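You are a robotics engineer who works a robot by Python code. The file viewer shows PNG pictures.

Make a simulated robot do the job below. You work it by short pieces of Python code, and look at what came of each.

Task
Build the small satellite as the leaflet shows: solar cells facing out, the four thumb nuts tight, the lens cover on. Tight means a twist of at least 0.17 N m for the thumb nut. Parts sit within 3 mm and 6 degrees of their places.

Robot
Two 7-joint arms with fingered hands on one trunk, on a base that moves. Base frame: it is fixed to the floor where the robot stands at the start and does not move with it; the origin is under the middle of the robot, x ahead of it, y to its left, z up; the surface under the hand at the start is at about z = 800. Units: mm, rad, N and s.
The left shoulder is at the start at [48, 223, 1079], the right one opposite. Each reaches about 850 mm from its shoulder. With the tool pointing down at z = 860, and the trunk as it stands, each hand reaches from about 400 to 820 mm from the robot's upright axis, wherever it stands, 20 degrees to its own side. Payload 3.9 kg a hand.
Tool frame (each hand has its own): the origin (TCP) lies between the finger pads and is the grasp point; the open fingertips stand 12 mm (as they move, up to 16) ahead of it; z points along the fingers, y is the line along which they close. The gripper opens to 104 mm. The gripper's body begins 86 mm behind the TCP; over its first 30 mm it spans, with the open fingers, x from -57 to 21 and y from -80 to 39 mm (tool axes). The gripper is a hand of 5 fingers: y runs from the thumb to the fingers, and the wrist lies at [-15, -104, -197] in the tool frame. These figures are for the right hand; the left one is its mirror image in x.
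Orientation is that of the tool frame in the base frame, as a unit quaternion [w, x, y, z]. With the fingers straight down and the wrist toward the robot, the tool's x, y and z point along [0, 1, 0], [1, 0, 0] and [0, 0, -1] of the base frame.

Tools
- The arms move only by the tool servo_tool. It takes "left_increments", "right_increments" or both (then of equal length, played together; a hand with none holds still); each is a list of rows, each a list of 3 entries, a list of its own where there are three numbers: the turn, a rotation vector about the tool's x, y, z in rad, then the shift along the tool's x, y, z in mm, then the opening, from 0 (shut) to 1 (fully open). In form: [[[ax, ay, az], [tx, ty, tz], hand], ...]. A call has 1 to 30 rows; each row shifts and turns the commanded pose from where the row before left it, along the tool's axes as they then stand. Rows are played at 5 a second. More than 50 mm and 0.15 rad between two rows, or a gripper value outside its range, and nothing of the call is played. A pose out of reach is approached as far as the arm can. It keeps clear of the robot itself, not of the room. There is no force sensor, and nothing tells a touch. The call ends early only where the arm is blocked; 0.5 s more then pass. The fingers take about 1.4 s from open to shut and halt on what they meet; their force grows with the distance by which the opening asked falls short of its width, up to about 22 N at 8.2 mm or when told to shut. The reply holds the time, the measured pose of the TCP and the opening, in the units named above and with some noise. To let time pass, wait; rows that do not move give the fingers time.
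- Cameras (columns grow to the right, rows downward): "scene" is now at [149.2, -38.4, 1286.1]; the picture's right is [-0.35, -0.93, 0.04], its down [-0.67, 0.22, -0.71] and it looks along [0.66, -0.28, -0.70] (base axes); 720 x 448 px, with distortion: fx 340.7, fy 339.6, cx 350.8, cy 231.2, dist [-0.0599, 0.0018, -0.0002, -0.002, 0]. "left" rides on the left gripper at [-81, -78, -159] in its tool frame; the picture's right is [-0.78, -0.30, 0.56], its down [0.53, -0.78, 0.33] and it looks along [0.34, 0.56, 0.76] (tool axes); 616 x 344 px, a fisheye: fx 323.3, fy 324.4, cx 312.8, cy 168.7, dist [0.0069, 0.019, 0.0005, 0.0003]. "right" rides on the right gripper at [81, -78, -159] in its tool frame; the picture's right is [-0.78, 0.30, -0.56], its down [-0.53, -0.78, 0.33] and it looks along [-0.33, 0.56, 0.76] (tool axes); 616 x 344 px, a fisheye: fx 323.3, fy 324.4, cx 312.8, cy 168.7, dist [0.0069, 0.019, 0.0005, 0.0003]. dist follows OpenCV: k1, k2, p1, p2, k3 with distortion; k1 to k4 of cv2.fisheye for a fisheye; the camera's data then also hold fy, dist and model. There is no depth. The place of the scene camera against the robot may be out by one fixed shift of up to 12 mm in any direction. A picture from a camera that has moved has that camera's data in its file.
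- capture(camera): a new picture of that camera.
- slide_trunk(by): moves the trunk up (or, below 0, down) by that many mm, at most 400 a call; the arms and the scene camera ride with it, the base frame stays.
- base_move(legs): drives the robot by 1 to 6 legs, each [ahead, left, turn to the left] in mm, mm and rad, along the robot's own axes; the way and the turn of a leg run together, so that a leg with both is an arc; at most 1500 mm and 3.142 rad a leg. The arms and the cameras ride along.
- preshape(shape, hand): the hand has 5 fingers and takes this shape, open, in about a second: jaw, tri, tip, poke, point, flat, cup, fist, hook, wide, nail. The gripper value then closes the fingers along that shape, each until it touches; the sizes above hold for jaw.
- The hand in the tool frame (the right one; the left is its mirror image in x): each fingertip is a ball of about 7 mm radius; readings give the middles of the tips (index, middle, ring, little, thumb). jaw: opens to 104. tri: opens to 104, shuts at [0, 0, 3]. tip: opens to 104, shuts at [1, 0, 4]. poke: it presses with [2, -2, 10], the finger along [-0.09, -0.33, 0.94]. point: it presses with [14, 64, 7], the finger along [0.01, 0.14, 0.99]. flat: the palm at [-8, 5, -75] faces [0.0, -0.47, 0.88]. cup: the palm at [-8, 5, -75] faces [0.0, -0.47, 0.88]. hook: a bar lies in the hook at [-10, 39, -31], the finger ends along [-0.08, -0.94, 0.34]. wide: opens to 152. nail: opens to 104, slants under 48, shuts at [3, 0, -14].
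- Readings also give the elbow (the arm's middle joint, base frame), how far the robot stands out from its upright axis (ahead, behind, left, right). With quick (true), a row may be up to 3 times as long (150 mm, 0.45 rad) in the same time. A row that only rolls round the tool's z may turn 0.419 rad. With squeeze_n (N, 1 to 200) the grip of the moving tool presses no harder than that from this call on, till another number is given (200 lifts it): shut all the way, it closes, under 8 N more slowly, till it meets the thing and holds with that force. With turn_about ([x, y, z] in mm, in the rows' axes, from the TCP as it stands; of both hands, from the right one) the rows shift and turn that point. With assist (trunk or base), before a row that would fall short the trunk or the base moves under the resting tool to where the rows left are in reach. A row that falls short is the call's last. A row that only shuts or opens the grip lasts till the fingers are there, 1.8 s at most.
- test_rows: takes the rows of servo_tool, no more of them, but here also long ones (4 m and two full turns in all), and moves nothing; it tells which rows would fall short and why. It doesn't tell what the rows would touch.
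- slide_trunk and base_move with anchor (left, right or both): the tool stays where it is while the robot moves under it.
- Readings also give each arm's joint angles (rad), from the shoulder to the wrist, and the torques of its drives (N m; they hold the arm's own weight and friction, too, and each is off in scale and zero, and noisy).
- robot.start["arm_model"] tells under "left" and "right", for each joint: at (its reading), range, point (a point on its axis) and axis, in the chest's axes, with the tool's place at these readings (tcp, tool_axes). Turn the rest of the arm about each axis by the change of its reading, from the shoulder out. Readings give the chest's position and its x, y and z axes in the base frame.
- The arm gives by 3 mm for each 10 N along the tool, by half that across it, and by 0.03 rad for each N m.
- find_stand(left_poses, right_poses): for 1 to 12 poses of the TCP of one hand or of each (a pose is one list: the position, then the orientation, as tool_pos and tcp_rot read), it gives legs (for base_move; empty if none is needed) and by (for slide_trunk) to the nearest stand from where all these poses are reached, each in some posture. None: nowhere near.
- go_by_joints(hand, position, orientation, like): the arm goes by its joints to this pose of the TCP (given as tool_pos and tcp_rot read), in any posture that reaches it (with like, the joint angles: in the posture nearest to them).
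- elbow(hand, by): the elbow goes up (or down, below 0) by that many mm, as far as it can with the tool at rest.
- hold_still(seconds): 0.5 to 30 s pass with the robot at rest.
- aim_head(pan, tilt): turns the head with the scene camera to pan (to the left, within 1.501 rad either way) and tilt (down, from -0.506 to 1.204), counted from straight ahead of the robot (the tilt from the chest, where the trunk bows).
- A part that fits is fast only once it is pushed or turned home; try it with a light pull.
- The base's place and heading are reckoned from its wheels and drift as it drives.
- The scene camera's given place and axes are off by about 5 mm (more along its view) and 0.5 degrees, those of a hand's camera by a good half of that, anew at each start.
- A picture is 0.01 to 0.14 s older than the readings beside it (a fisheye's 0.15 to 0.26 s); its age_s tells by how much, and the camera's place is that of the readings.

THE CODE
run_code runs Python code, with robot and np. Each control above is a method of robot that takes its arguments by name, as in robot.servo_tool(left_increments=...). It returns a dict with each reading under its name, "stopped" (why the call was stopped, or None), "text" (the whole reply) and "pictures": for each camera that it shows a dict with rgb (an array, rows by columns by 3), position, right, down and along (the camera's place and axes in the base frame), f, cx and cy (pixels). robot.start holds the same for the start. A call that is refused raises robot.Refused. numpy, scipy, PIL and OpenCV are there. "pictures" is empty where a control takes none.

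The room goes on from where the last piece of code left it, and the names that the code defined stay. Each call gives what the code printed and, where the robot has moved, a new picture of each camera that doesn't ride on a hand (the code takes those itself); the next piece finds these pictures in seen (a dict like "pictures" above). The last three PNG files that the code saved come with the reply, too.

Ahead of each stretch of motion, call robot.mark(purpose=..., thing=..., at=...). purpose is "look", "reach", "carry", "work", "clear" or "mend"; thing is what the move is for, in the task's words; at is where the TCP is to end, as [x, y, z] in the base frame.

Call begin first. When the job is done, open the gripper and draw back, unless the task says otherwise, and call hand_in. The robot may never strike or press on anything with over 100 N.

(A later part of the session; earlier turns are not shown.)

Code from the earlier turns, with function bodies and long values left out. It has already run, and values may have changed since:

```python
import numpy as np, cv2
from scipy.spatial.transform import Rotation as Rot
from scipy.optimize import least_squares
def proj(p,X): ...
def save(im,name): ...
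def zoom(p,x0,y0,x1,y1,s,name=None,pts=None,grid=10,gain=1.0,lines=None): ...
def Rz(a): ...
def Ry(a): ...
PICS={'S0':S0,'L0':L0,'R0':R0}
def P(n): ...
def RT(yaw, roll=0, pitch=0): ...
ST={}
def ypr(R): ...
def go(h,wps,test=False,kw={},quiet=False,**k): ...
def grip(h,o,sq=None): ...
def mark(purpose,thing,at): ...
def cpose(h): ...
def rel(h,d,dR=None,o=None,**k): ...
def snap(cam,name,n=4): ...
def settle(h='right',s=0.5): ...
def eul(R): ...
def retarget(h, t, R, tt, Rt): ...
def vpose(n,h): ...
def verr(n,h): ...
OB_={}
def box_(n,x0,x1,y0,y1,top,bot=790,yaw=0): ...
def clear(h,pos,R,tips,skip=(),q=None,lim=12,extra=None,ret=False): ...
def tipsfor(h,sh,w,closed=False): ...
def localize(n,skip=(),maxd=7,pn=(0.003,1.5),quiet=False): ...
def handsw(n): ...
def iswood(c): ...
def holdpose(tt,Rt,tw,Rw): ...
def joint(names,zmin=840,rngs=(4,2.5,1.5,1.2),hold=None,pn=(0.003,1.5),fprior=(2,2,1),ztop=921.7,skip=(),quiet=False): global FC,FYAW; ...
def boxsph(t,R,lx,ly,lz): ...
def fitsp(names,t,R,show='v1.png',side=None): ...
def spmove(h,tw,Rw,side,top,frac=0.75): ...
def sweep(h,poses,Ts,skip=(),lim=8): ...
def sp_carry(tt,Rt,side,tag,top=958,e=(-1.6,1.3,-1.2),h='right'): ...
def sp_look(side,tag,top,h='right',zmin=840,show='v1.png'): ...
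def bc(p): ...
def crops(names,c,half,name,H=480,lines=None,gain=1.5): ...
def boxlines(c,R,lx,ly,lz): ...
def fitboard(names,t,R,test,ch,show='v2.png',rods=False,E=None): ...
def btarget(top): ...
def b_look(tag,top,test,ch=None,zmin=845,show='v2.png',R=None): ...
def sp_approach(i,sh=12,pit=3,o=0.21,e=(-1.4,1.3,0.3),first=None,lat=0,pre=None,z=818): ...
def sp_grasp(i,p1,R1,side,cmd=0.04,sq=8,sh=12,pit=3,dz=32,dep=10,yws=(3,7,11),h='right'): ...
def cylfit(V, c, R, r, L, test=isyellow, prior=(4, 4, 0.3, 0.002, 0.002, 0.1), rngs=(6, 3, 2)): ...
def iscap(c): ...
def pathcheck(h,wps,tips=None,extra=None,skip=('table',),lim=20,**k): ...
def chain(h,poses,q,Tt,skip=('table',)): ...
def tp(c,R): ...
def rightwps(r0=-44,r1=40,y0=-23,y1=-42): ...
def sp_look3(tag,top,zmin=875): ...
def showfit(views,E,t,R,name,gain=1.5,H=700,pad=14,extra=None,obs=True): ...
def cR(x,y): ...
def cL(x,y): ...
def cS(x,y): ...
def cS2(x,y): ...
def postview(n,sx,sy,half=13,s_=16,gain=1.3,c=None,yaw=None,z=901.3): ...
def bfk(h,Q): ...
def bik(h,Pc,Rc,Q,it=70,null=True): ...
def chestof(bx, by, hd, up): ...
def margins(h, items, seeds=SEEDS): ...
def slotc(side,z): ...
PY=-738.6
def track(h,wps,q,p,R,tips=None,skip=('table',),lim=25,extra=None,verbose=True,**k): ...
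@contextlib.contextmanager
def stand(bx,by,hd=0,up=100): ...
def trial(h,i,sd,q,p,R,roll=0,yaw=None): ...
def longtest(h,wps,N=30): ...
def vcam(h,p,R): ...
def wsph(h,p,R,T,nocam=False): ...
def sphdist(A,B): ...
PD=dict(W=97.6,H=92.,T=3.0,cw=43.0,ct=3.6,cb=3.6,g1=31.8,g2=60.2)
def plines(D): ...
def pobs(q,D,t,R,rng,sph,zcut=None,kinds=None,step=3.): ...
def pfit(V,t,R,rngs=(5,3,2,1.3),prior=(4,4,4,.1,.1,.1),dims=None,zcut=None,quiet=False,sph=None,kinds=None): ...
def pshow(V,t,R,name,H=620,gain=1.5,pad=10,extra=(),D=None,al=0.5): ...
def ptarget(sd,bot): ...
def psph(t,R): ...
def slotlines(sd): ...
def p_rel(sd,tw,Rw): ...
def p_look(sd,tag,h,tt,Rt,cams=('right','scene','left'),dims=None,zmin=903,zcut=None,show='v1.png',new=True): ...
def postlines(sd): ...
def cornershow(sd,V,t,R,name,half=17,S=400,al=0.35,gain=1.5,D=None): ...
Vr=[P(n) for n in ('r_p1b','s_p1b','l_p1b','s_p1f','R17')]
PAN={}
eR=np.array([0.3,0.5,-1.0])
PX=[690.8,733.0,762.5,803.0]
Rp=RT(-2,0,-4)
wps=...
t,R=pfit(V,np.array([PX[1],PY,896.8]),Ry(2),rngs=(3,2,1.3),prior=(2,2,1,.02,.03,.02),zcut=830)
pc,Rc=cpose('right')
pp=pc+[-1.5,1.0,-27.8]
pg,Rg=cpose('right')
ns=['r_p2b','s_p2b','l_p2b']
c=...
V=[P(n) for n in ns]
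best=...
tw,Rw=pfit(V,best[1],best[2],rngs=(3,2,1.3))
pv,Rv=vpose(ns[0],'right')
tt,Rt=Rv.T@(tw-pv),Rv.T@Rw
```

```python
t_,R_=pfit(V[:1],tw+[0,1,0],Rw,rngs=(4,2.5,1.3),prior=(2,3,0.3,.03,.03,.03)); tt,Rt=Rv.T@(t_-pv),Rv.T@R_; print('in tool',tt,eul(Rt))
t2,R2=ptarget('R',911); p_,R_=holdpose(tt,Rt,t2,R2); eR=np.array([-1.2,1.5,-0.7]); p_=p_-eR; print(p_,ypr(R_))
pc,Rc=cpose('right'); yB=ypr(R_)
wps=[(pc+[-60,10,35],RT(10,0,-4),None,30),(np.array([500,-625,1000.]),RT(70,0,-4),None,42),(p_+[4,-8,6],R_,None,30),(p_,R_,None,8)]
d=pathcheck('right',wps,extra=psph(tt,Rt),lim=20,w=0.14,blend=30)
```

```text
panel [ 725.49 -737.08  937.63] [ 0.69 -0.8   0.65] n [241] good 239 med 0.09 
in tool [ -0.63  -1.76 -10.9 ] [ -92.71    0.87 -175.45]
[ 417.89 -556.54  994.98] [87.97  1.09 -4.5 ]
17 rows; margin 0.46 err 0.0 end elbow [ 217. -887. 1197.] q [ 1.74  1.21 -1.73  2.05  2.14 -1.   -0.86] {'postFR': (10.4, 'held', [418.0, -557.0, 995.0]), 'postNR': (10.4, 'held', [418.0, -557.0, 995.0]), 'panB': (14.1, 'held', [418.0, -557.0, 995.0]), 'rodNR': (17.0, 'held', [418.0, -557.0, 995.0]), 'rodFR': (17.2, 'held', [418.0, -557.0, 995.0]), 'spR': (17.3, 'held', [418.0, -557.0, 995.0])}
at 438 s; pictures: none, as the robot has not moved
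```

```python
code=r'''
def pfit2(V,t,R,rngs=(3,2,1.3),prior=(4,4,4,.1,.1,.1),zcut=None,quiet=False,sig_s=0.02):
    # as pfit, with a free model scale (about the lower edge) for each view
    t0=np.array(t,float); R0=R; nv=len(V); x=np.zeros(6+nv); pr=np.r_[prior,[sig_s*3 if q['model']=='fisheye' else 0.01 for q in V]]
    SP=[handsw(q['name']).copy() for q in V]
    for s_ in SP: s_[:,3]-=1
    def cur(x): return t0+x[:3],Rot.from_rotvec(x[3:6]).as_matrix()@R0
    L=plines(PD); A=np.array([l[0] for l in L]); B=np.array([l[1] for l in L]); b=np.array([0,0,-PD['H']])
    for rng in rngs:
        t,R=cur(x); OB=[];I=[]
        for i,(q,sp) in enumerate(zip(V,SP)):
            s=1+x[6+i]; o=pobs(q,{k:v*s for k,v in PD.items()},t+R@b*(1-s),R,rng if q['model']=='fisheye' else max(1.1,rng*.7),sp,zcut)
            if o: OB.append((q,*[np.array(z) for z in zip(*o)])); I.append(i)
        def f(x):
            t,R=cur(x)
            return np.concatenate([((proj(q,(((A[li]+s[:,None]*(B-A)[li])-b)*(1+x[6+i])+b)@R.T+t)-U)*N).sum(1)*w/.25 for i,(q,li,s,U,N,w) in zip(I,OB)]+[x/pr*3])
        sol=least_squares(f,x,loss='soft_l1' if rng>2.5 else 'cauchy',f_scale=1.3,x_scale=[1,1,1,.01,.01,.01]+[.01]*nv); x=sol.x
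    t,R=cur(x); pfit.OB=OB; pfit.D=PD; pfit.n=int((np.abs(sol.fun)<1.2).sum())
    if not quiet: print('panel',t,eul(R),'n',[len(o[1]) for o in OB],'good',pfit.n,'med %.2f'%(np.median(np.abs(sol.fun))*.25),'scale %',x[6:]*100)
    return t,R
'''
exec(code); open('lib.py','a').write(code)
def p_look(sd,tag,h,tt,Rt,cams=('right','scene','left'),zmin=903,zcut=None,new=True,slips=(0,2.5,5)):
    ns=[c[0]+'_'+tag for c in cams]
    if new:
        for c,n in zip(cams,ns): snap(c,n)
    pc,Rc=cpose(h); hold=psph(pc+Rc@tt,Rc@Rt); hold[:,3]=7
    joint(ns,zmin=zmin,hold=hold); hn=h[0]+'_'+tag; verr(hn,h); pv,Rv=vpose(hn,h); V=[P(n) for n in ns]; best=None
    for sl in slips:
        t,R=pfit([P(hn)],pv+Rv@tt-[0,0,sl],Rv@Rt,prior=(2,2,0.2,.05,.05,.05),rngs=(4,2.5),zcut=zcut,quiet=True)
        t,R=pfit2(V,t,R,rngs=(3,2,1.3),zcut=zcut,quiet=True)
        if best is None or pfit.n>best[0]: best=(pfit.n,t,R)
    t,R=pfit2(V,best[1],best[2],rngs=(2,1.3),zcut=zcut)
    print('in tool',Rv.T@(t-pv),eul(Rv.T@R)); p_rel(sd,t,R)
    pshow(V,t,R,'v1.png',extra=postlines(sd),H=520,al=0.4); cornershow(sd,V,t,R,'v2.png',S=520,al=0.35); return t,R,V
mark('carry','solar panel',p_-[0,0,80])
go('right',wps,w=0.14,blend=30); settle('right')
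tw,Rw,V=p_look('R','p2c','right',tt,Rt)
```

```text
right t 442.0 pos [ 418.7  -556.14  996.4 ] ypr [87.87  1.23 -4.56] w 0.1 meas-cmd [0.81 0.4  1.42] [ 0.07  0.14 -0.1 ] stopped None q [1.737, 1.194, -1.731, 2.047, 2.136, -0.995, -0.855]
right t 442.5 pos [ 418.7  -556.24  996.4 ] ypr [87.87  1.23 -4.56] w 0.1 meas-cmd [0.81 0.3  1.42] [ 0.07  0.14 -0.1 ] stopped None q [1.737, 1.194, -1.731, 2.047, 2.138, -0.995, -0.855]
frame [ 417.03 -503.13    0.59] [('r_p2c', 73, 3, [1.2, -2.9, -1.8, -0.3, 3.3, -1.6]), ('s_p2c', 109, 7, [-0.2, 1.0, -1.2, 1.0, -0.1, -0.0]), ('l_p2c', 105, 5, [3.5, -0.3, 2.0, -0.4, -2.6, 1.1])]
vision [ 419.06 -553.83  994.26] [87.82  1.12 -4.66] vis-cmd [ 1.16  2.71 -0.72] [ 0.15  0.03 -0.16]
panel [ 419.74 -556.31 1005.75] [95.04  1.7   1.54] n [225, 81, 72] good 363 med 0.10 scale % [-0.09 -2.13  0.63]
in tool [ -0.55  -1.51 -11.66] [ -97.15   -1.16 -173.7 ]
corner +y (in,along,up) [-5.02  0.25 11.97] corner -y [2.55 0.59 9.07] top [ 1.5  -2.15] angles yaw,roll,pitch [4.44 1.7  1.54]
at 443 s; pictures: scene, v1.png, v2.png
```

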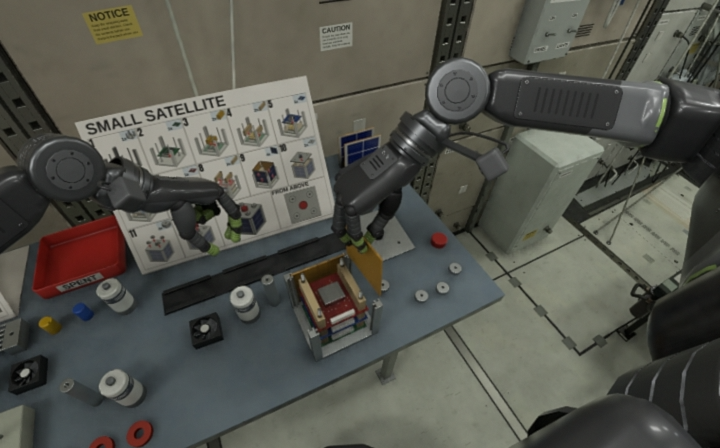

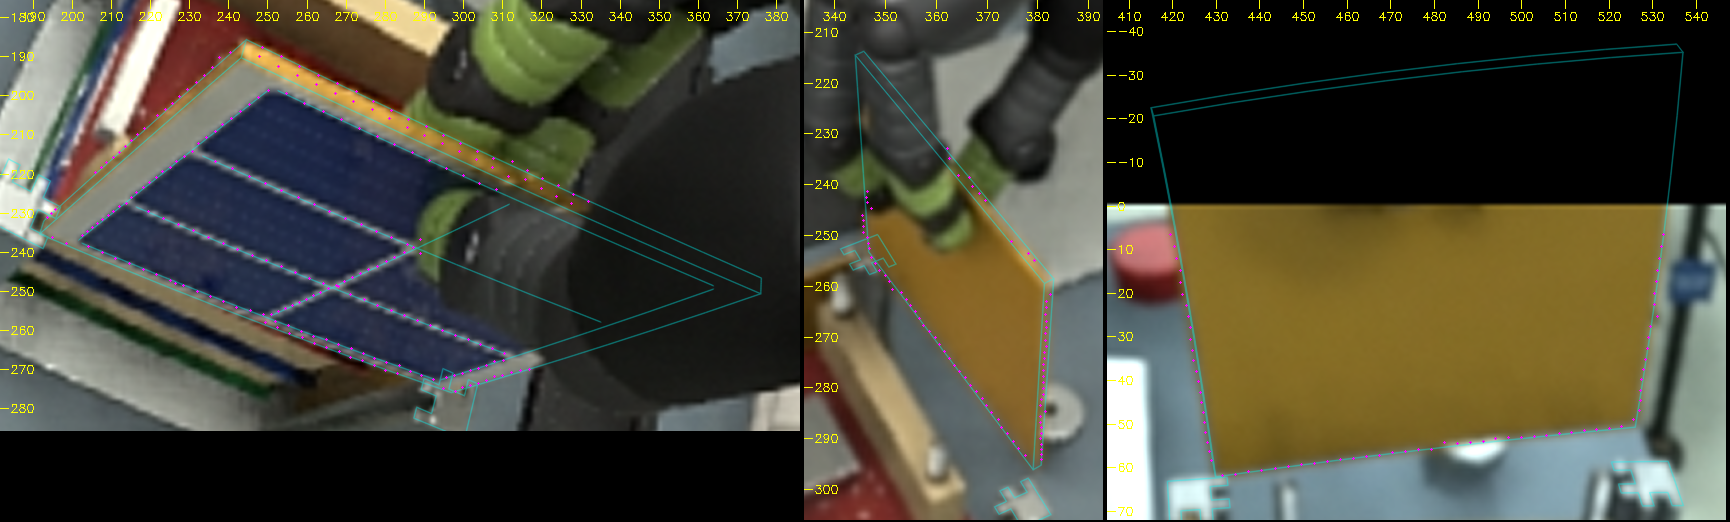

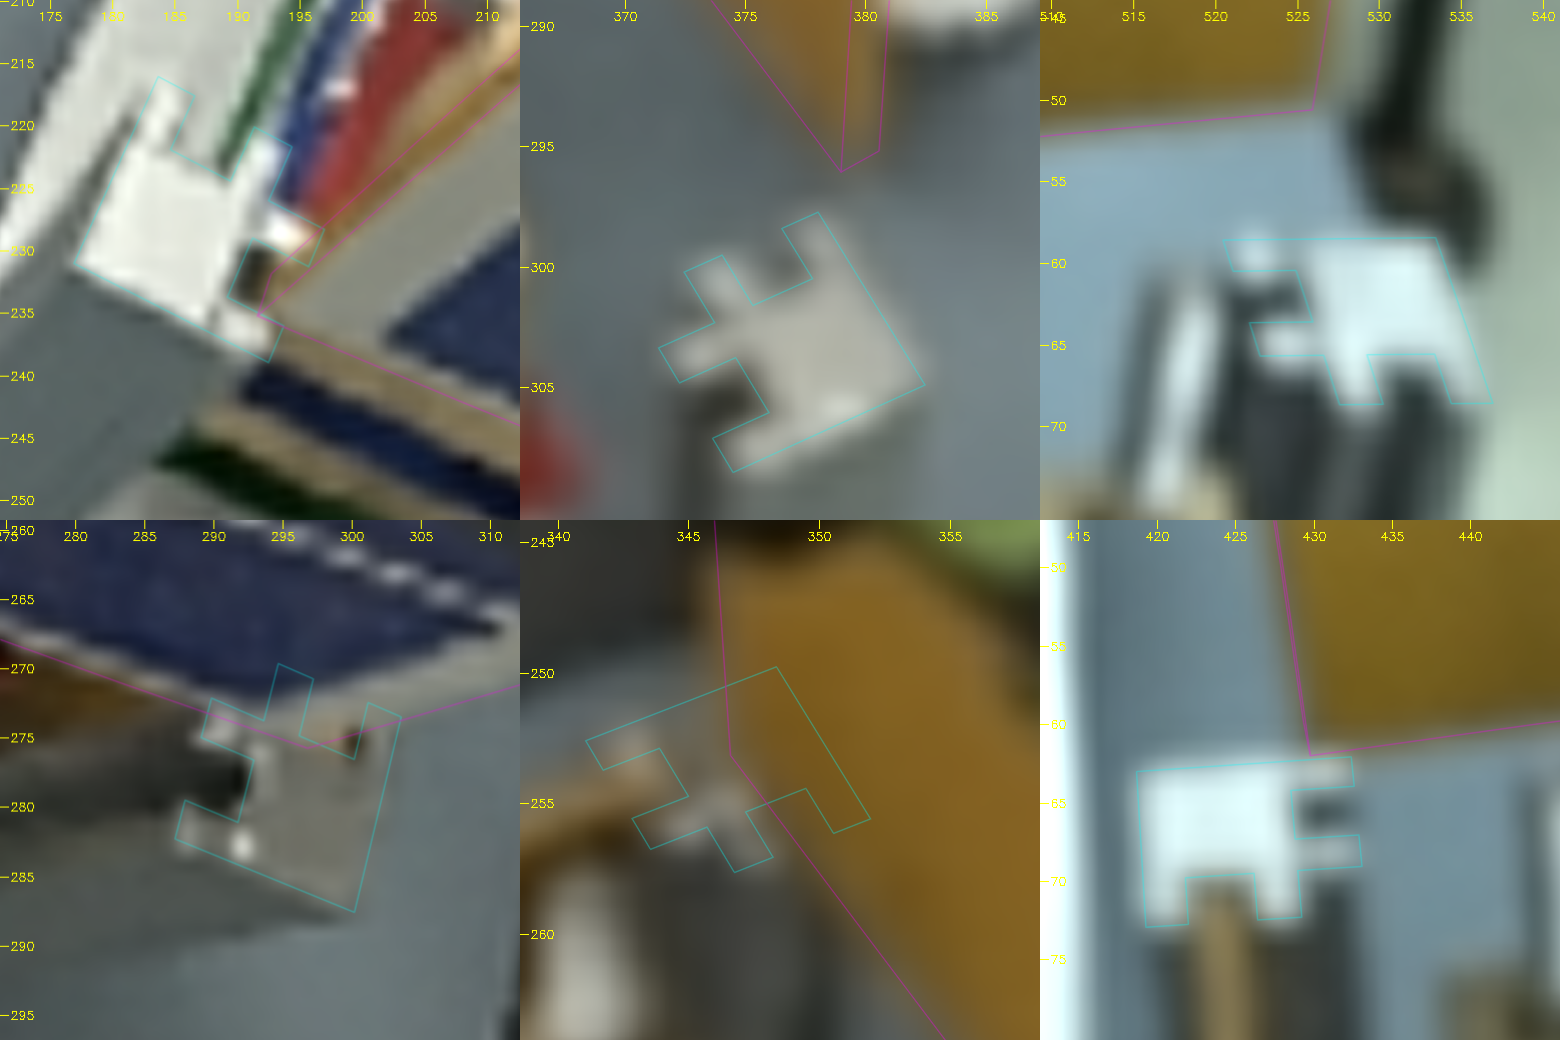

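```python
print(ST['right_fingertips'])
pv,Rv=vpose('r_p2c','right'); tt,Rt=Rv.T@(tw-pv),Rv.T@Rw
t2,R2=ptarget('R',905); pn,Rn=retarget('right',tw,Rw,t2,R2); pc,Rc=cpose('right'); print(pn-pc,ypr(Rn))
go('right',[(pn,Rn,None,4)],w=0.04); settle('right'); print(ST['right_fingertips'])
tw,Rw,V=p_look('R','p2d','right',tt,Rt,slips=(0,2))
```

```text
[[9.0, 4.6, 4.0], [-8.0, 7.2, 4.1], [-25.3, -4.0, -65.1], [-36.7, -5.2, -70.7], [-1.7, -6.9, 2.1]]
[-1.83 -1.08 -6.79] [83.51 -0.41 -6.24]
right t 443.6 pos [ 415.5  -556.14  988.3 ] ypr [83.92 -0.01 -6.32] w 0.1 meas-cmd [-0.56  1.48  0.11] [0.12 0.39 0.4 ] stopped None q [1.717, 1.243, -1.74, 2.101, 2.086, -0.911, -0.806]
right t 444.1 pos [ 415.8  -556.14  988.5 ] ypr [83.92 -0.01 -6.32] w 0.1 meas-cmd [-0.26  1.48  0.31] [0.12 0.39 0.4 ] stopped None q [1.717, 1.243, -1.74, 2.101, 2.087, -0.911, -0.806]
[[9.4, 5.2, 4.4], [-8.9, 6.3, 3.8], [-25.3, -4.0, -65.1], [-36.7, -5.2, -70.7], [-1.7, -6.9, 2.1]]
frame [ 417.01 -503.05    0.55] [('r_p2d', 66, 3, [0.7, -2.6, -1.7, -0.6, 2.3, -1.4]), ('s_p2d', 102, 8, [-0.4, 1.6, -1.4, 1.4, 0.2, 0.1]), ('l_p2d', 100, 5, [3.0, 0.4, 2.6, -0.2, -2.3, 0.9])]
vision [ 416.57 -554.04  987.66] [83.77 -0.14 -6.19] vis-cmd [ 0.51  3.58 -0.53] [-0.02  0.27  0.26]
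panel [ 416.95 -556.92  999.15] [90.84 -0.33 -0.08] n [234, 81, 75] good 361 med 0.09 scale % [-0.21 -1.77  2.  ]
in tool [ -0.72  -1.58 -11.72] [ -97.04   -0.57 -173.95]
corner +y (in,along,up) [0.71 0.03 3.56] corner -y [1.19 0.03 4.13] top [0.82 0.58] angles yaw,roll,pitch [ 0.28 -0.33 -0.08]
at 444 s; pictures: scene, v1.png, v2.png
```

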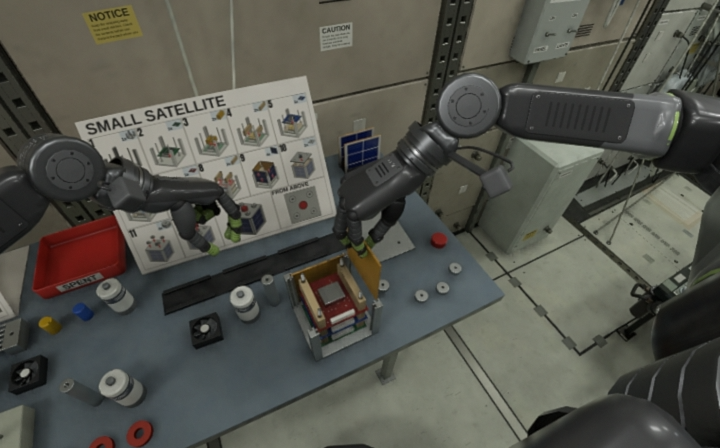

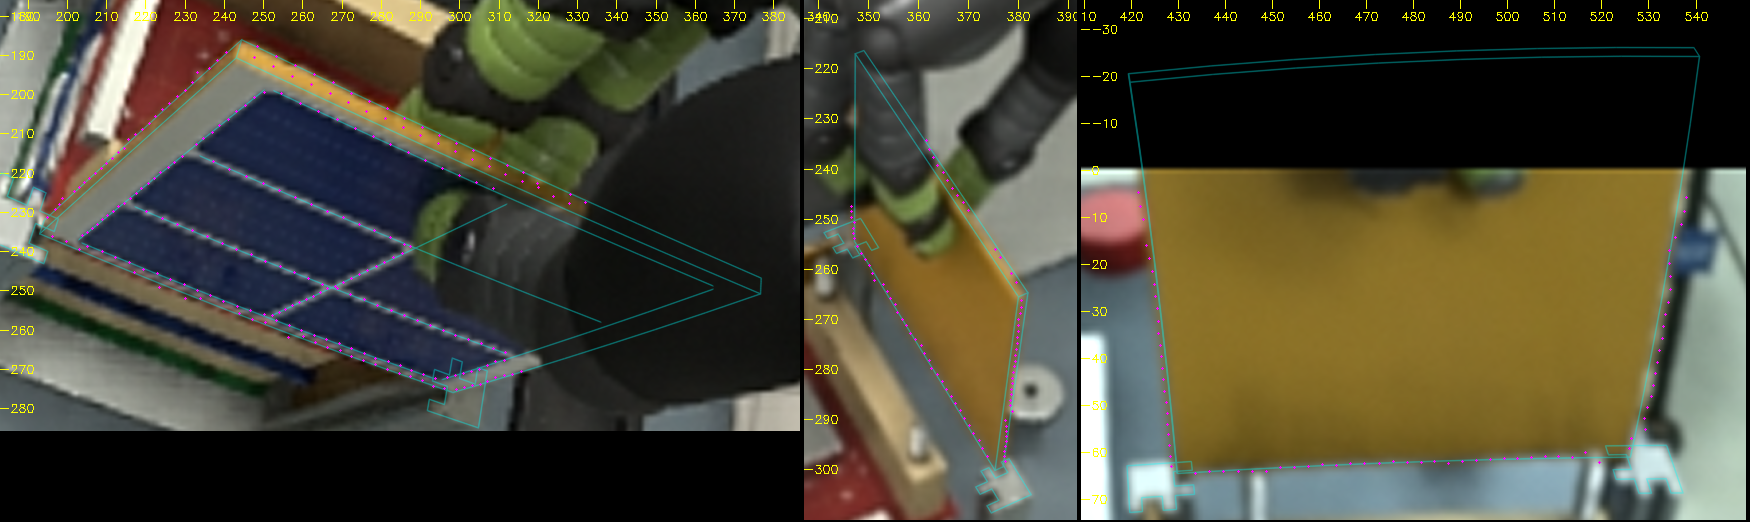

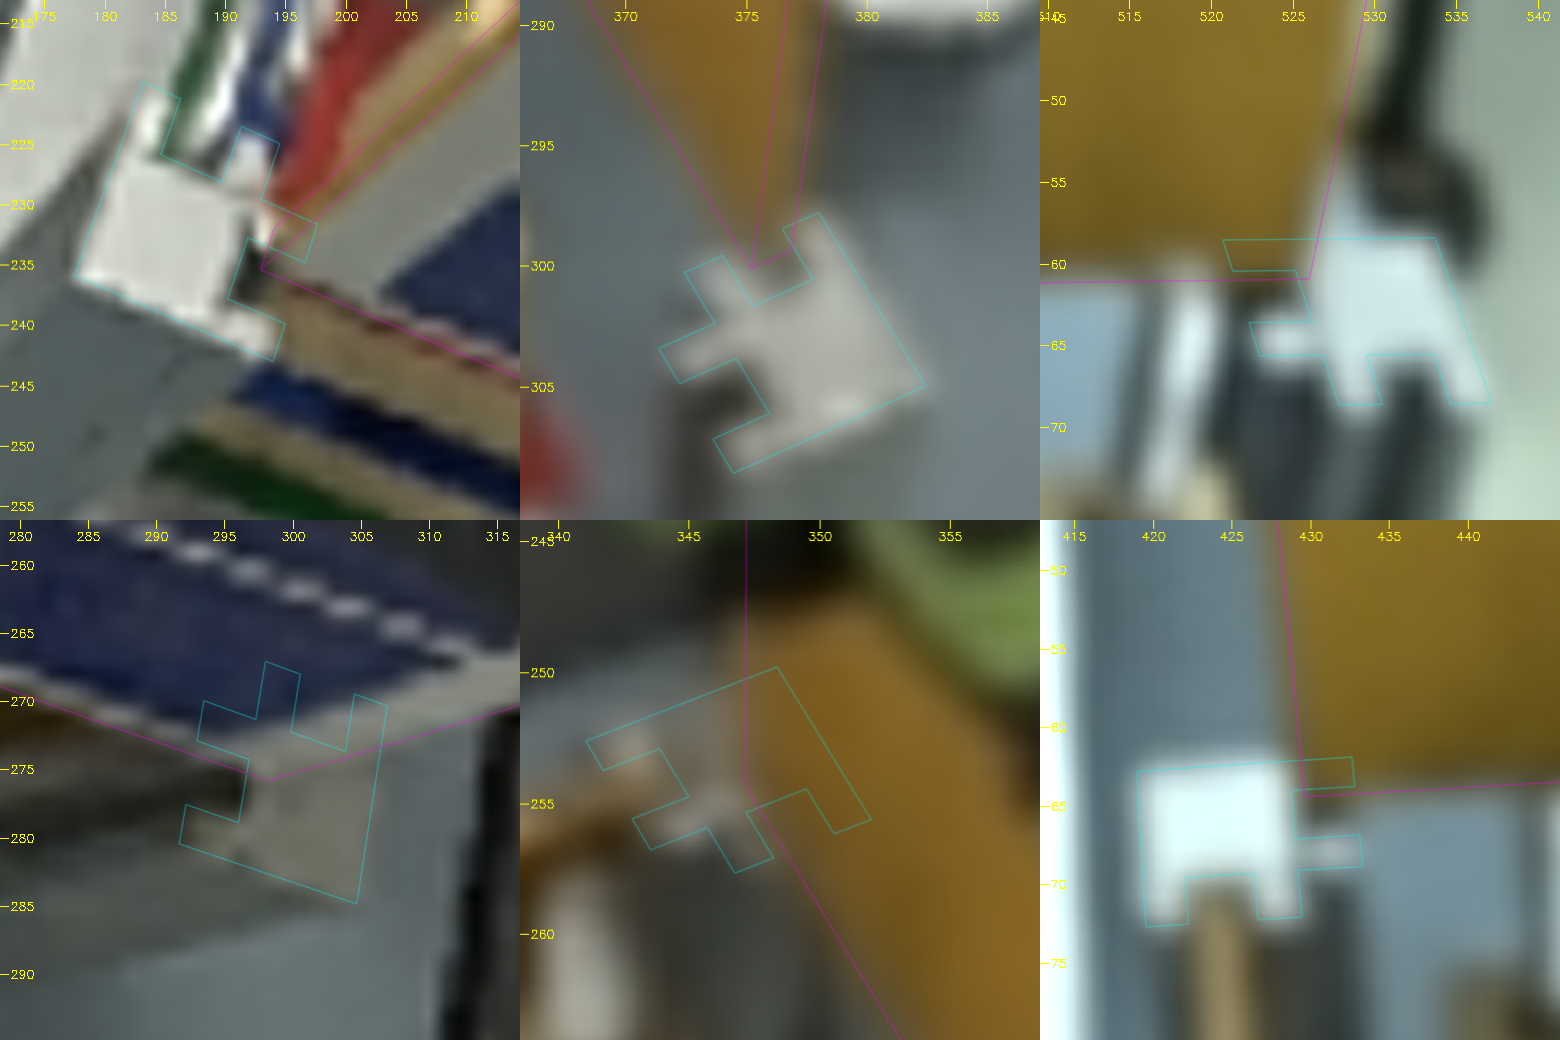

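```python
pv,Rv=vpose('r_p2d','right'); tt,Rt=Rv.T@(tw-pv),Rv.T@Rw
pc,Rc=cpose('right'); Rn=Rz(-0.3)@Rc
go('right',[(pc+[0,-1.05,-0.8],Rn,None,1.2),(pc+[0,-1.05,-13],Rn,None,3.5)],blend=0); print(ST['right_fingertips'])
tw,Rw,V=p_look('R','p2e','right',tt,Rt,slips=(0,-4,-8),zcut=903)
```

```text
right t 445.8 pos [ 414.1  -558.14  981.  ] ypr [83.55 -0.46 -6.11] w 0.1 meas-cmd [-1.96  0.53  5.81] [-0.13 -0.04  0.33] stopped None q [1.698, 1.251, -1.745, 2.11, 2.063, -0.89, -0.806]
[[10.0, 4.3, 3.6], [-8.9, 7.3, 3.6], [-25.3, -4.0, -65.1], [-36.7, -5.2, -70.7], [-0.4, -6.7, 2.1]]
frame [ 417.15 -503.2     0.69] [('r_p2e', 62, 3, [-0.5, -2.5, -2.4, 0.1, 2.0, -0.8]), ('s_p2e', 97, 9, [-0.1, 0.6, -0.8, 0.8, -0.3, -0.1]), ('l_p2e', 101, 5, [2.5, 0.8, 1.8, -1.0, -3.0, -0.4])]
vision [ 414.82 -554.95  980.92] [83.29 -0.58 -6.21] vis-cmd [-1.24  3.72  5.73] [-0.05 -0.17  0.08]
panel [ 414.29 -557.42  992.58] [89.62 -2.9   0.69] n [187, 50, 39] good 262 med 0.09 scale % [-0.22  0.06  0.85]
in tool [  0.12  -1.24 -11.86] [ -96.54    1.63 -173.2 ]
corner +y (in,along,up) [ 0.21 -1.29 -5.07] corner -y [-1.62 -1.15 -0.13] top [0.51 3.51] angles yaw,roll,pitch [-1.07 -2.9   0.69]
at 446 s; pictures: scene, v1.png, v2.png
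```

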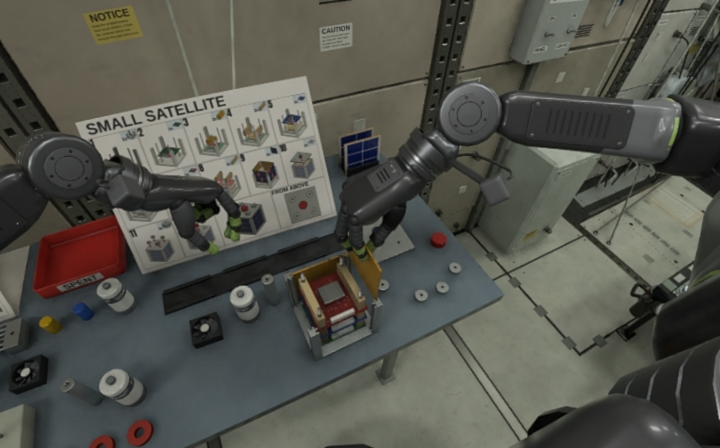

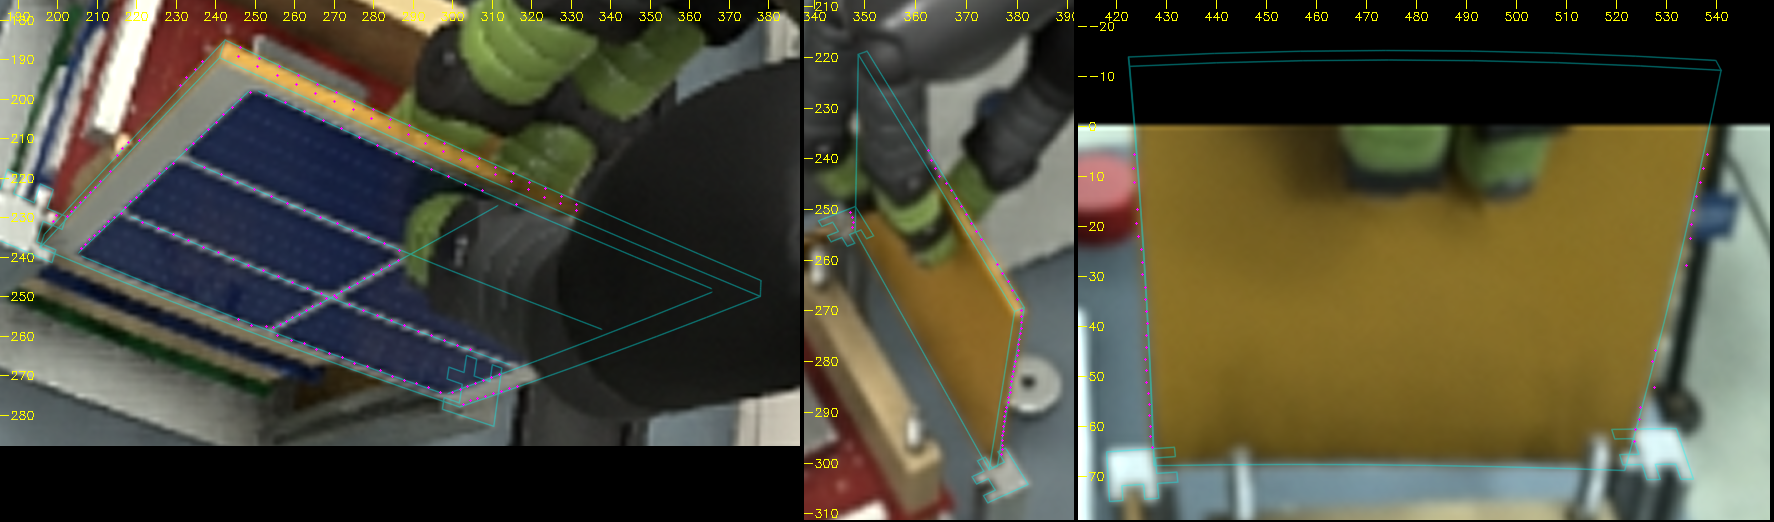

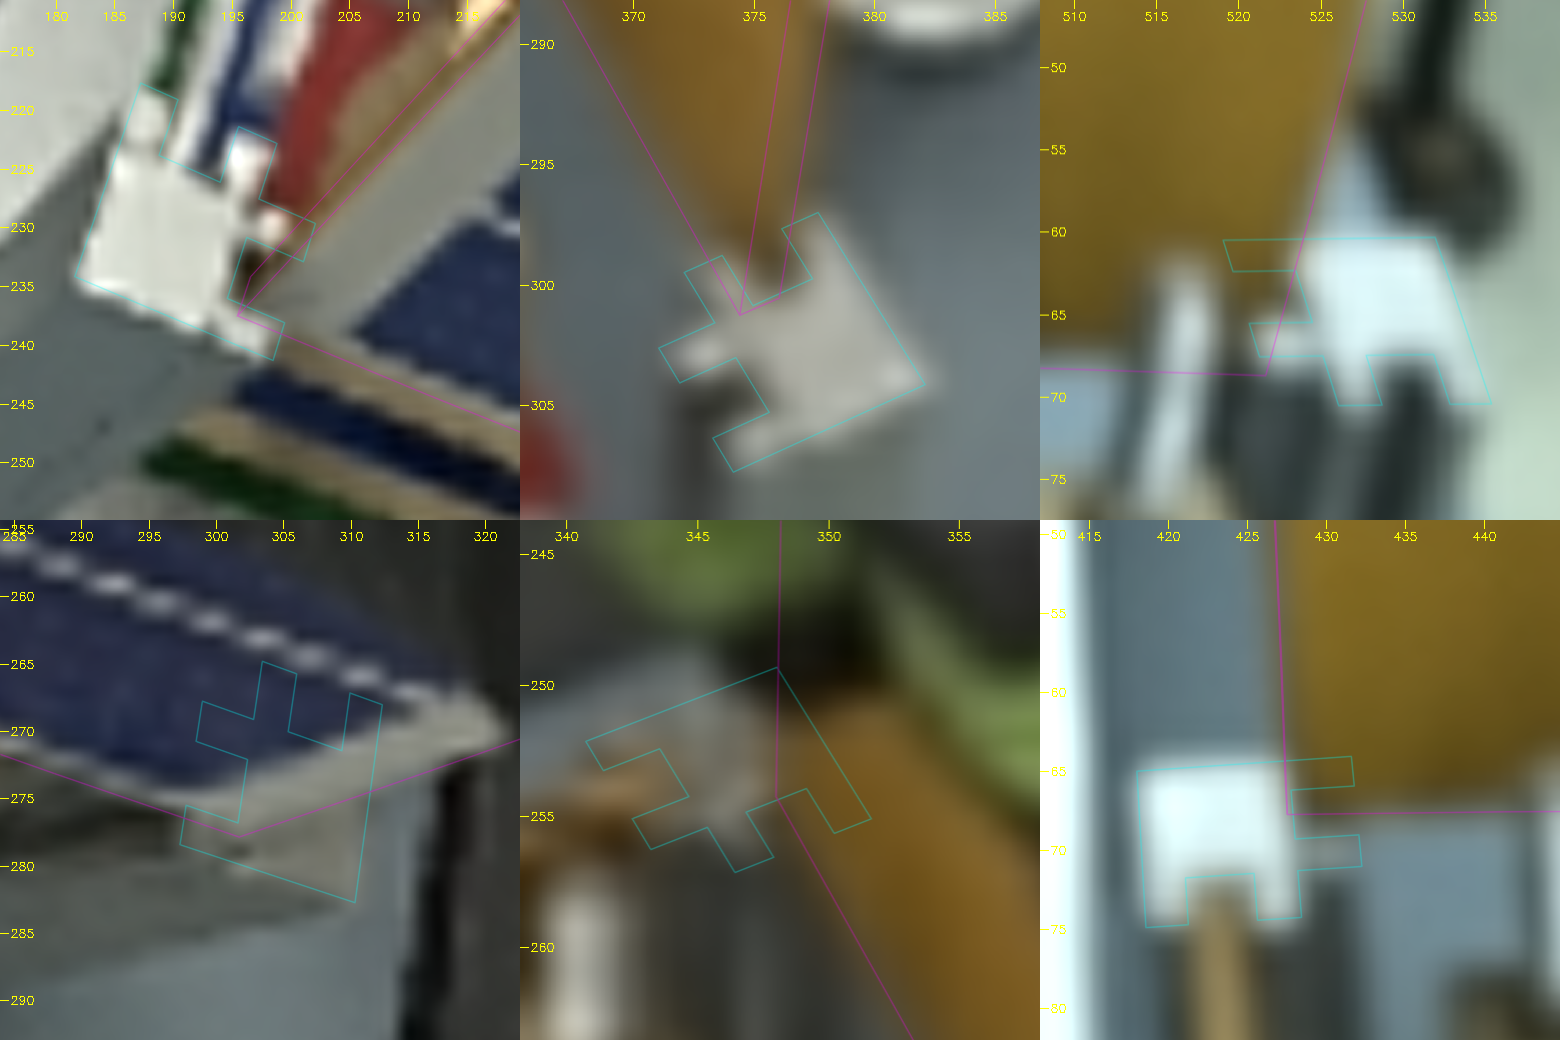

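```python
pv,Rv=vpose('r_p2e','right'); tt,Rt=Rv.T@(tw-pv),Rv.T@Rw
mark('mend','solar panel caught on a lip',cpose('right')[0]+[0,0,7])
rel('right',(0,0.2,7.2),v=4); print(ST['right_fingertips'])
tw,Rw,V=p_look('R','p2f','right',tt,Rt,slips=(0,2),zcut=902)
```

```text
right t 447.8 pos [ 416.7  -558.14  981.8 ] ypr [83.55 -0.34 -6.22] w 0.1 meas-cmd [ 0.64  0.33 -0.59] [-0.01  0.07  0.34] stopped None q [1.698, 1.25, -1.74, 2.108, 2.063, -0.894, -0.805]
[[8.7, 4.9, 4.6], [-10.2, 8.0, 4.2], [-25.3, -4.0, -65.1], [-36.7, -5.2, -70.7], [-1.6, -7.1, 2.9]]
frame [ 417.21 -503.22    0.71] [('r_p2f', 67, 3, [1.1, -4.0, -2.9, -1.2, 2.4, -1.8]), ('s_p2f', 106, 8, [-0.3, 0.8, -1.2, 0.9, -0.0, 0.0]), ('l_p2f', 103, 5, [4.1, 0.8, 1.5, -0.7, -2.6, -0.3])]
vision [ 415.63 -555.98  980.96] [83.29 -0.55 -6.15] vis-cmd [-0.43  2.49 -1.43] [-0.11 -0.13  0.08]
panel [ 415.24 -559.57  994.08] [90.01 -1.18 -0.38] n [211, 25, 45] good 269 med 0.09 scale % [-0.74 -3.6   2.76]
in tool [ -0.15  -2.18 -13.43] [ -96.75   -0.09 -174.34]
corner +y (in,along,up) [-0.43  0.71 -2.21] corner -y [-1.61  0.74 -0.19] top [-1.62  2.67] angles yaw,roll,pitch [-0.69 -1.18 -0.38]
at 448 s; pictures: scene, v1.png, v2.png
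```

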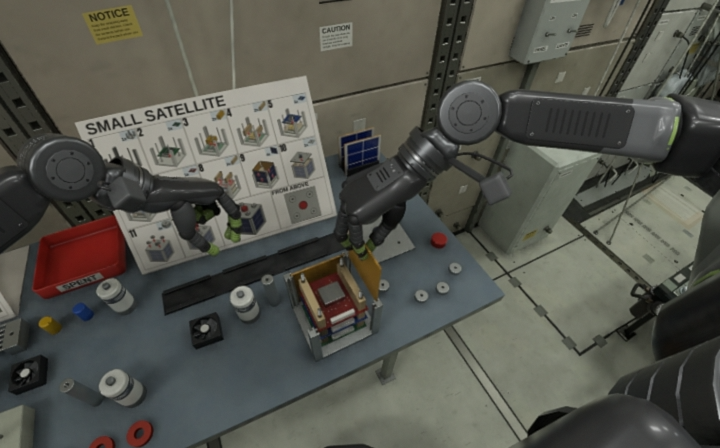

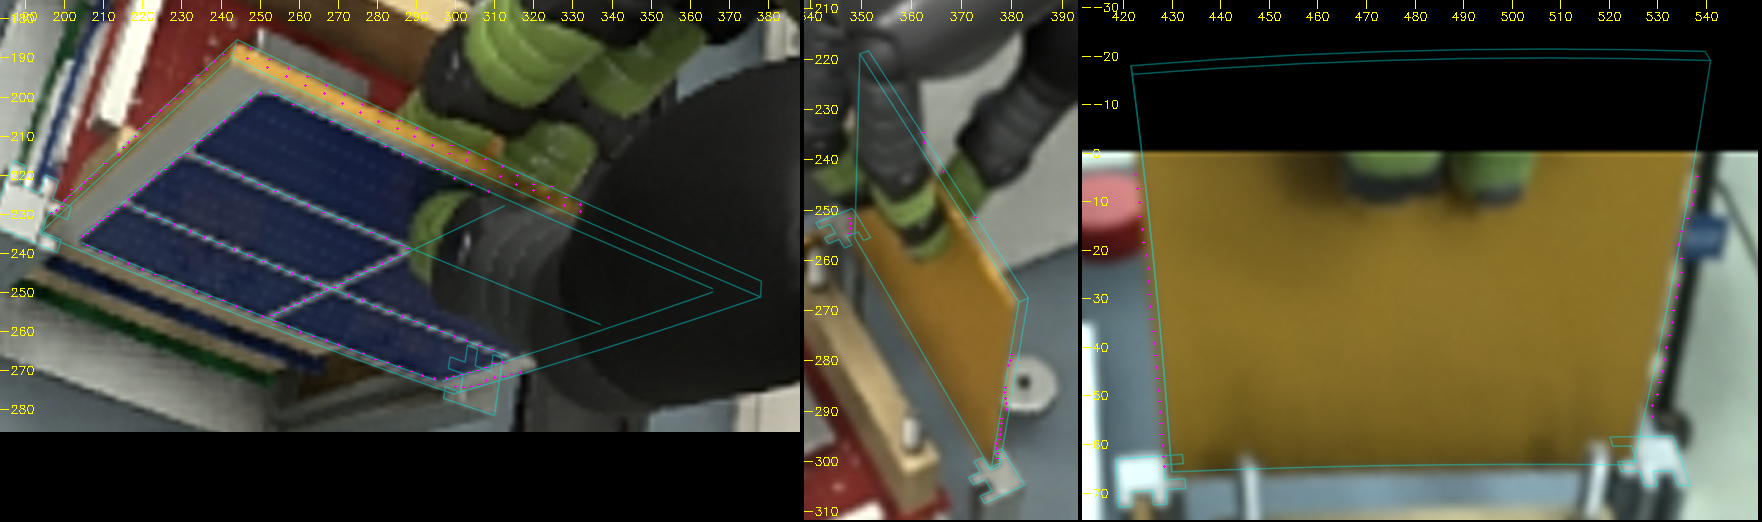

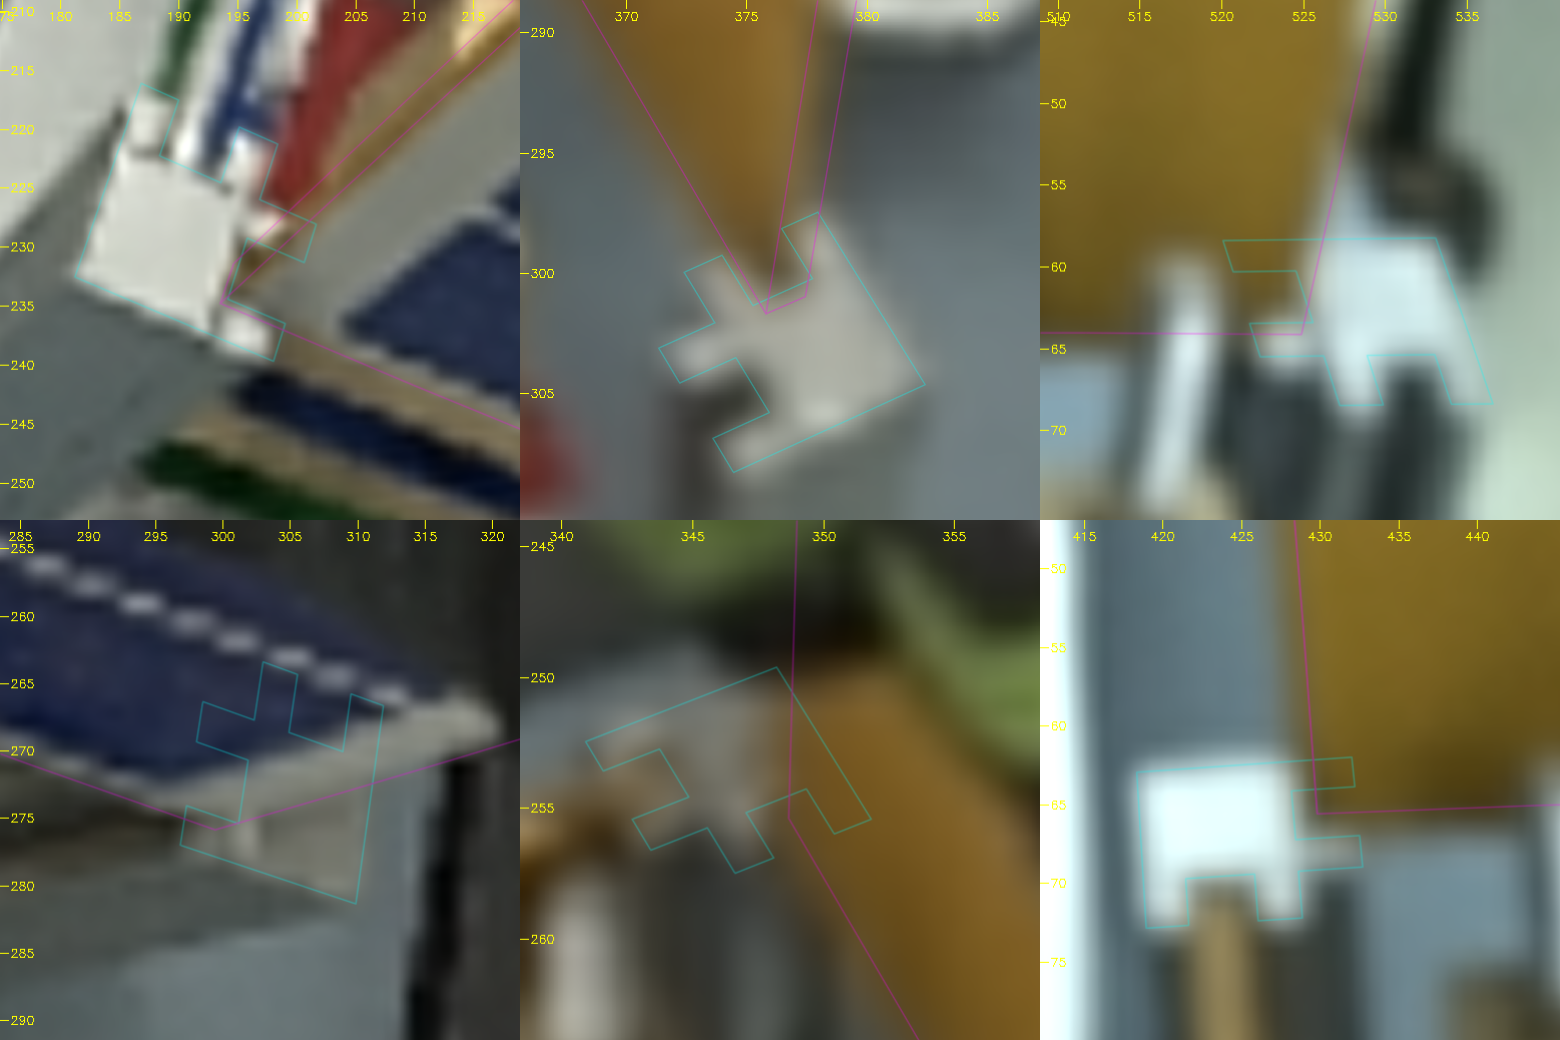

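```python
t,R=pfit2(V,tw+[0,1,-1.5],Rw,rngs=(3.5,2.5,1.5,1.2),sig_s=0.008); p_rel('R',t,R)
pshow(V,t,R,'v1.png',extra=postlines('R'),H=520,al=0.4); cornershow('R',V,t,R,'v2.png',S=520,al=0.25,half=12,gain=2.0)
```

```text
panel [ 415.77 -558.98  992.68] [90.05 -1.13 -0.3 ] n [226, 73, 74] good 351 med 0.09 scale % [-0.27 -3.98  2.  ]
corner +y (in,along,up) [-0.    0.25 -3.56] corner -y [-1.12  0.28 -1.63] top [-1.04  2.13] angles yaw,roll,pitch [-0.66 -1.13 -0.3 ]
at 448 s; pictures: v1.png, v2.png
```

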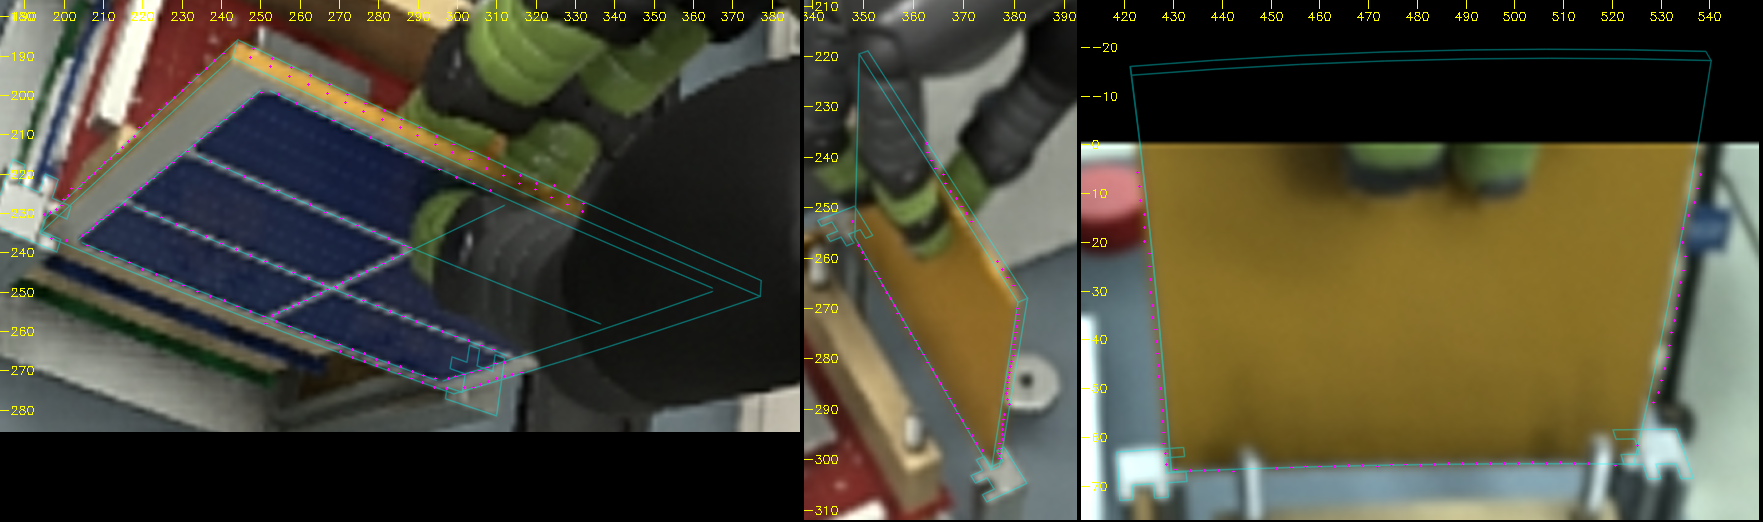

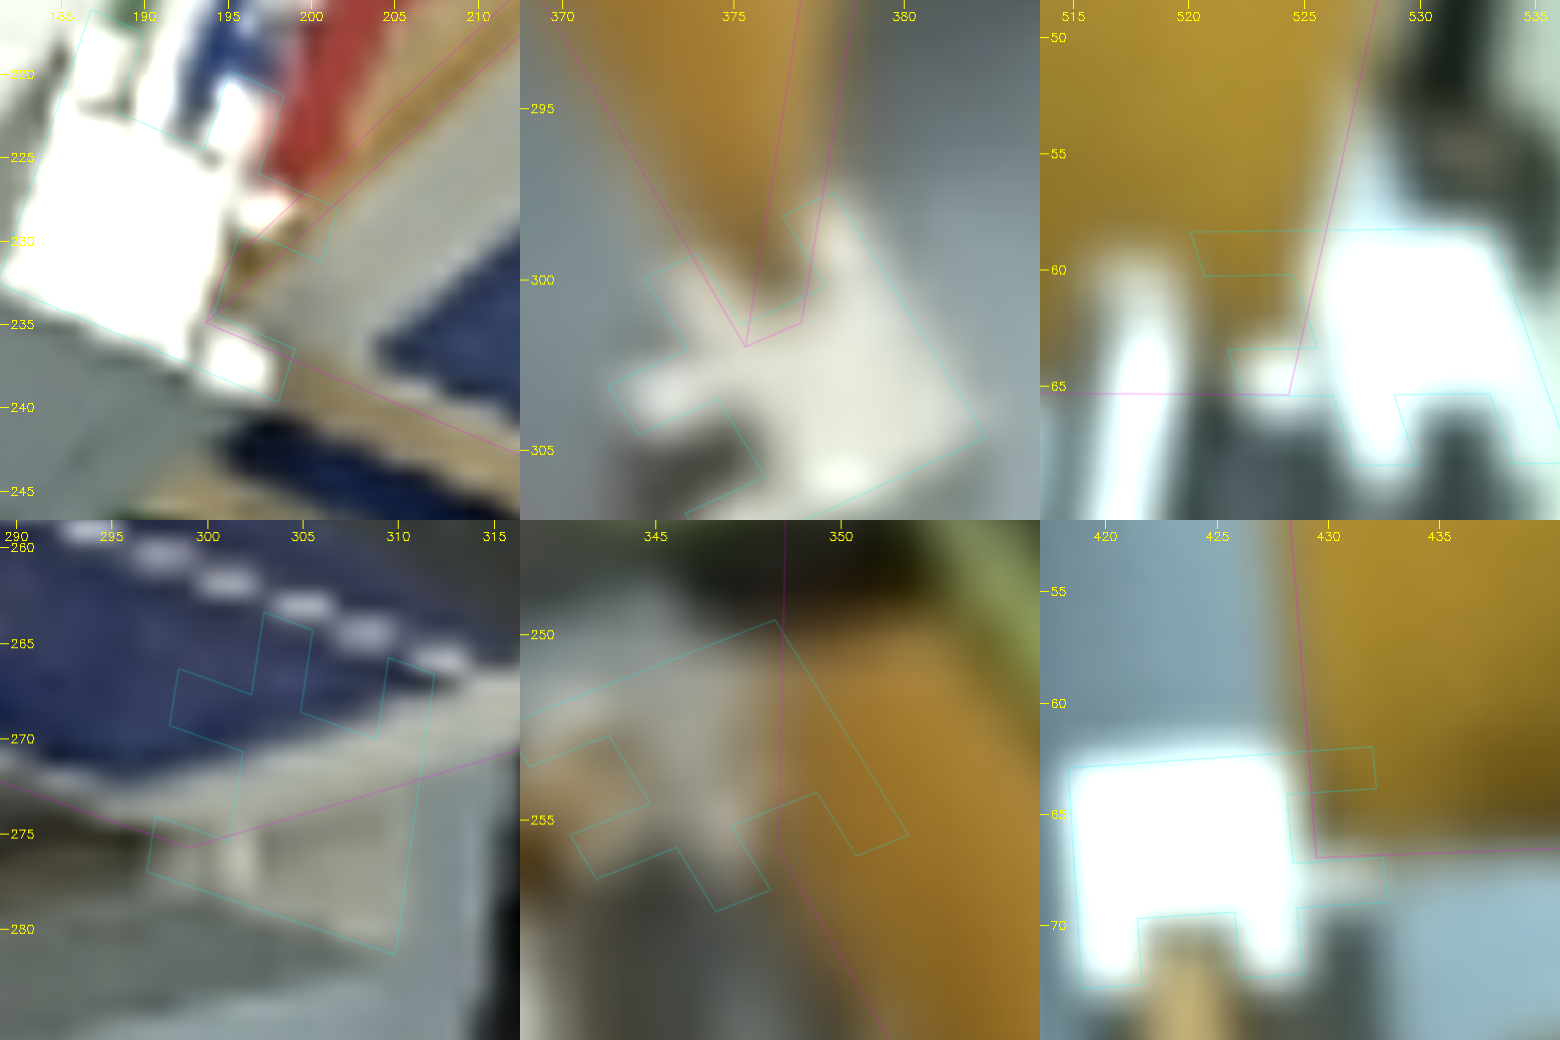

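```python
tw,Rw=t,R; pc,Rc=cpose('right')
p1_=pc+[0,0.75,0.8]; R1_=Rz(0.75)@Rc
t2,R2=ptarget('R',891); pn,Rn=retarget('right',tw,Rw,t2,R2); print(pn-pc,ypr(Rn),ypr(Rc))
pn=pc+(pn-pc)*[0.8,0.9,1]
mark('carry','solar panel',pn)
go('right',[(p1_,R1_,None,0.6),(pn,Rn,None,2.5)],blend=0); print(ST['right_fingertips'])
pv,Rv=vpose('r_p2f','right'); tt,Rt=Rv.T@(tw-pv),Rv.T@Rw
tw,Rw,V=p_look('R','p2g2','right',tt,Rt,slips=(0,-3))
```

```text
[ 1.91  1.01 -7.69] [83.87  0.68 -5.8 ] [83.21 -0.41 -6.24]
right t 449.4 pos [ 418.7  -556.34  974.9 ] ypr [83.95  0.55 -6.06] w 0.1 meas-cmd [1.11 1.22 0.2 ] [ 0.24 -0.16  0.08] stopped None q [1.677, 1.232, -1.742, 2.084, 2.073, -0.899, -0.824]
[[8.7, 4.9, 4.6], [-10.2, 8.0, 4.2], [-25.3, -4.0, -65.1], [-36.7, -5.2, -70.7], [-1.6, -7.1, 2.9]]
frame [ 417.15 -503.25    0.67] [('r_p2g2', 62, 4, [0.5, -3.9, -1.6, -0.7, 1.5, 0.5]), ('s_p2g2', 103, 8, [-0.2, 0.6, -1.1, 0.7, -0.1, -0.1]), ('l_p2g2', 102, 5, [3.8, 1.5, 1.9, -0.4, -2.4, -0.3])]
vision [ 417.93 -555.22  974.66] [83.87  0.31 -5.95] vis-cmd [ 0.35  2.35 -0.04] [ 0.1  -0.38  0.01]
panel [ 418.54 -558.01  986.15] [90.23  0.49  0.33] n [235, 79, 65] good 337 med 0.10 scale % [-0.02 -3.63  1.96]
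in tool [ -0.84  -1.51 -11.72] [ -96.3    -0.84 -173.73]
corner +y (in,along,up) [-0.23  0.06 -8.72] corner -y [-0.98  0.07 -9.56] top [-0.08 -0.75] angles yaw,roll,pitch [-0.44  0.49  0.33]
at 449 s; pictures: scene, v1.png, v2.png
```

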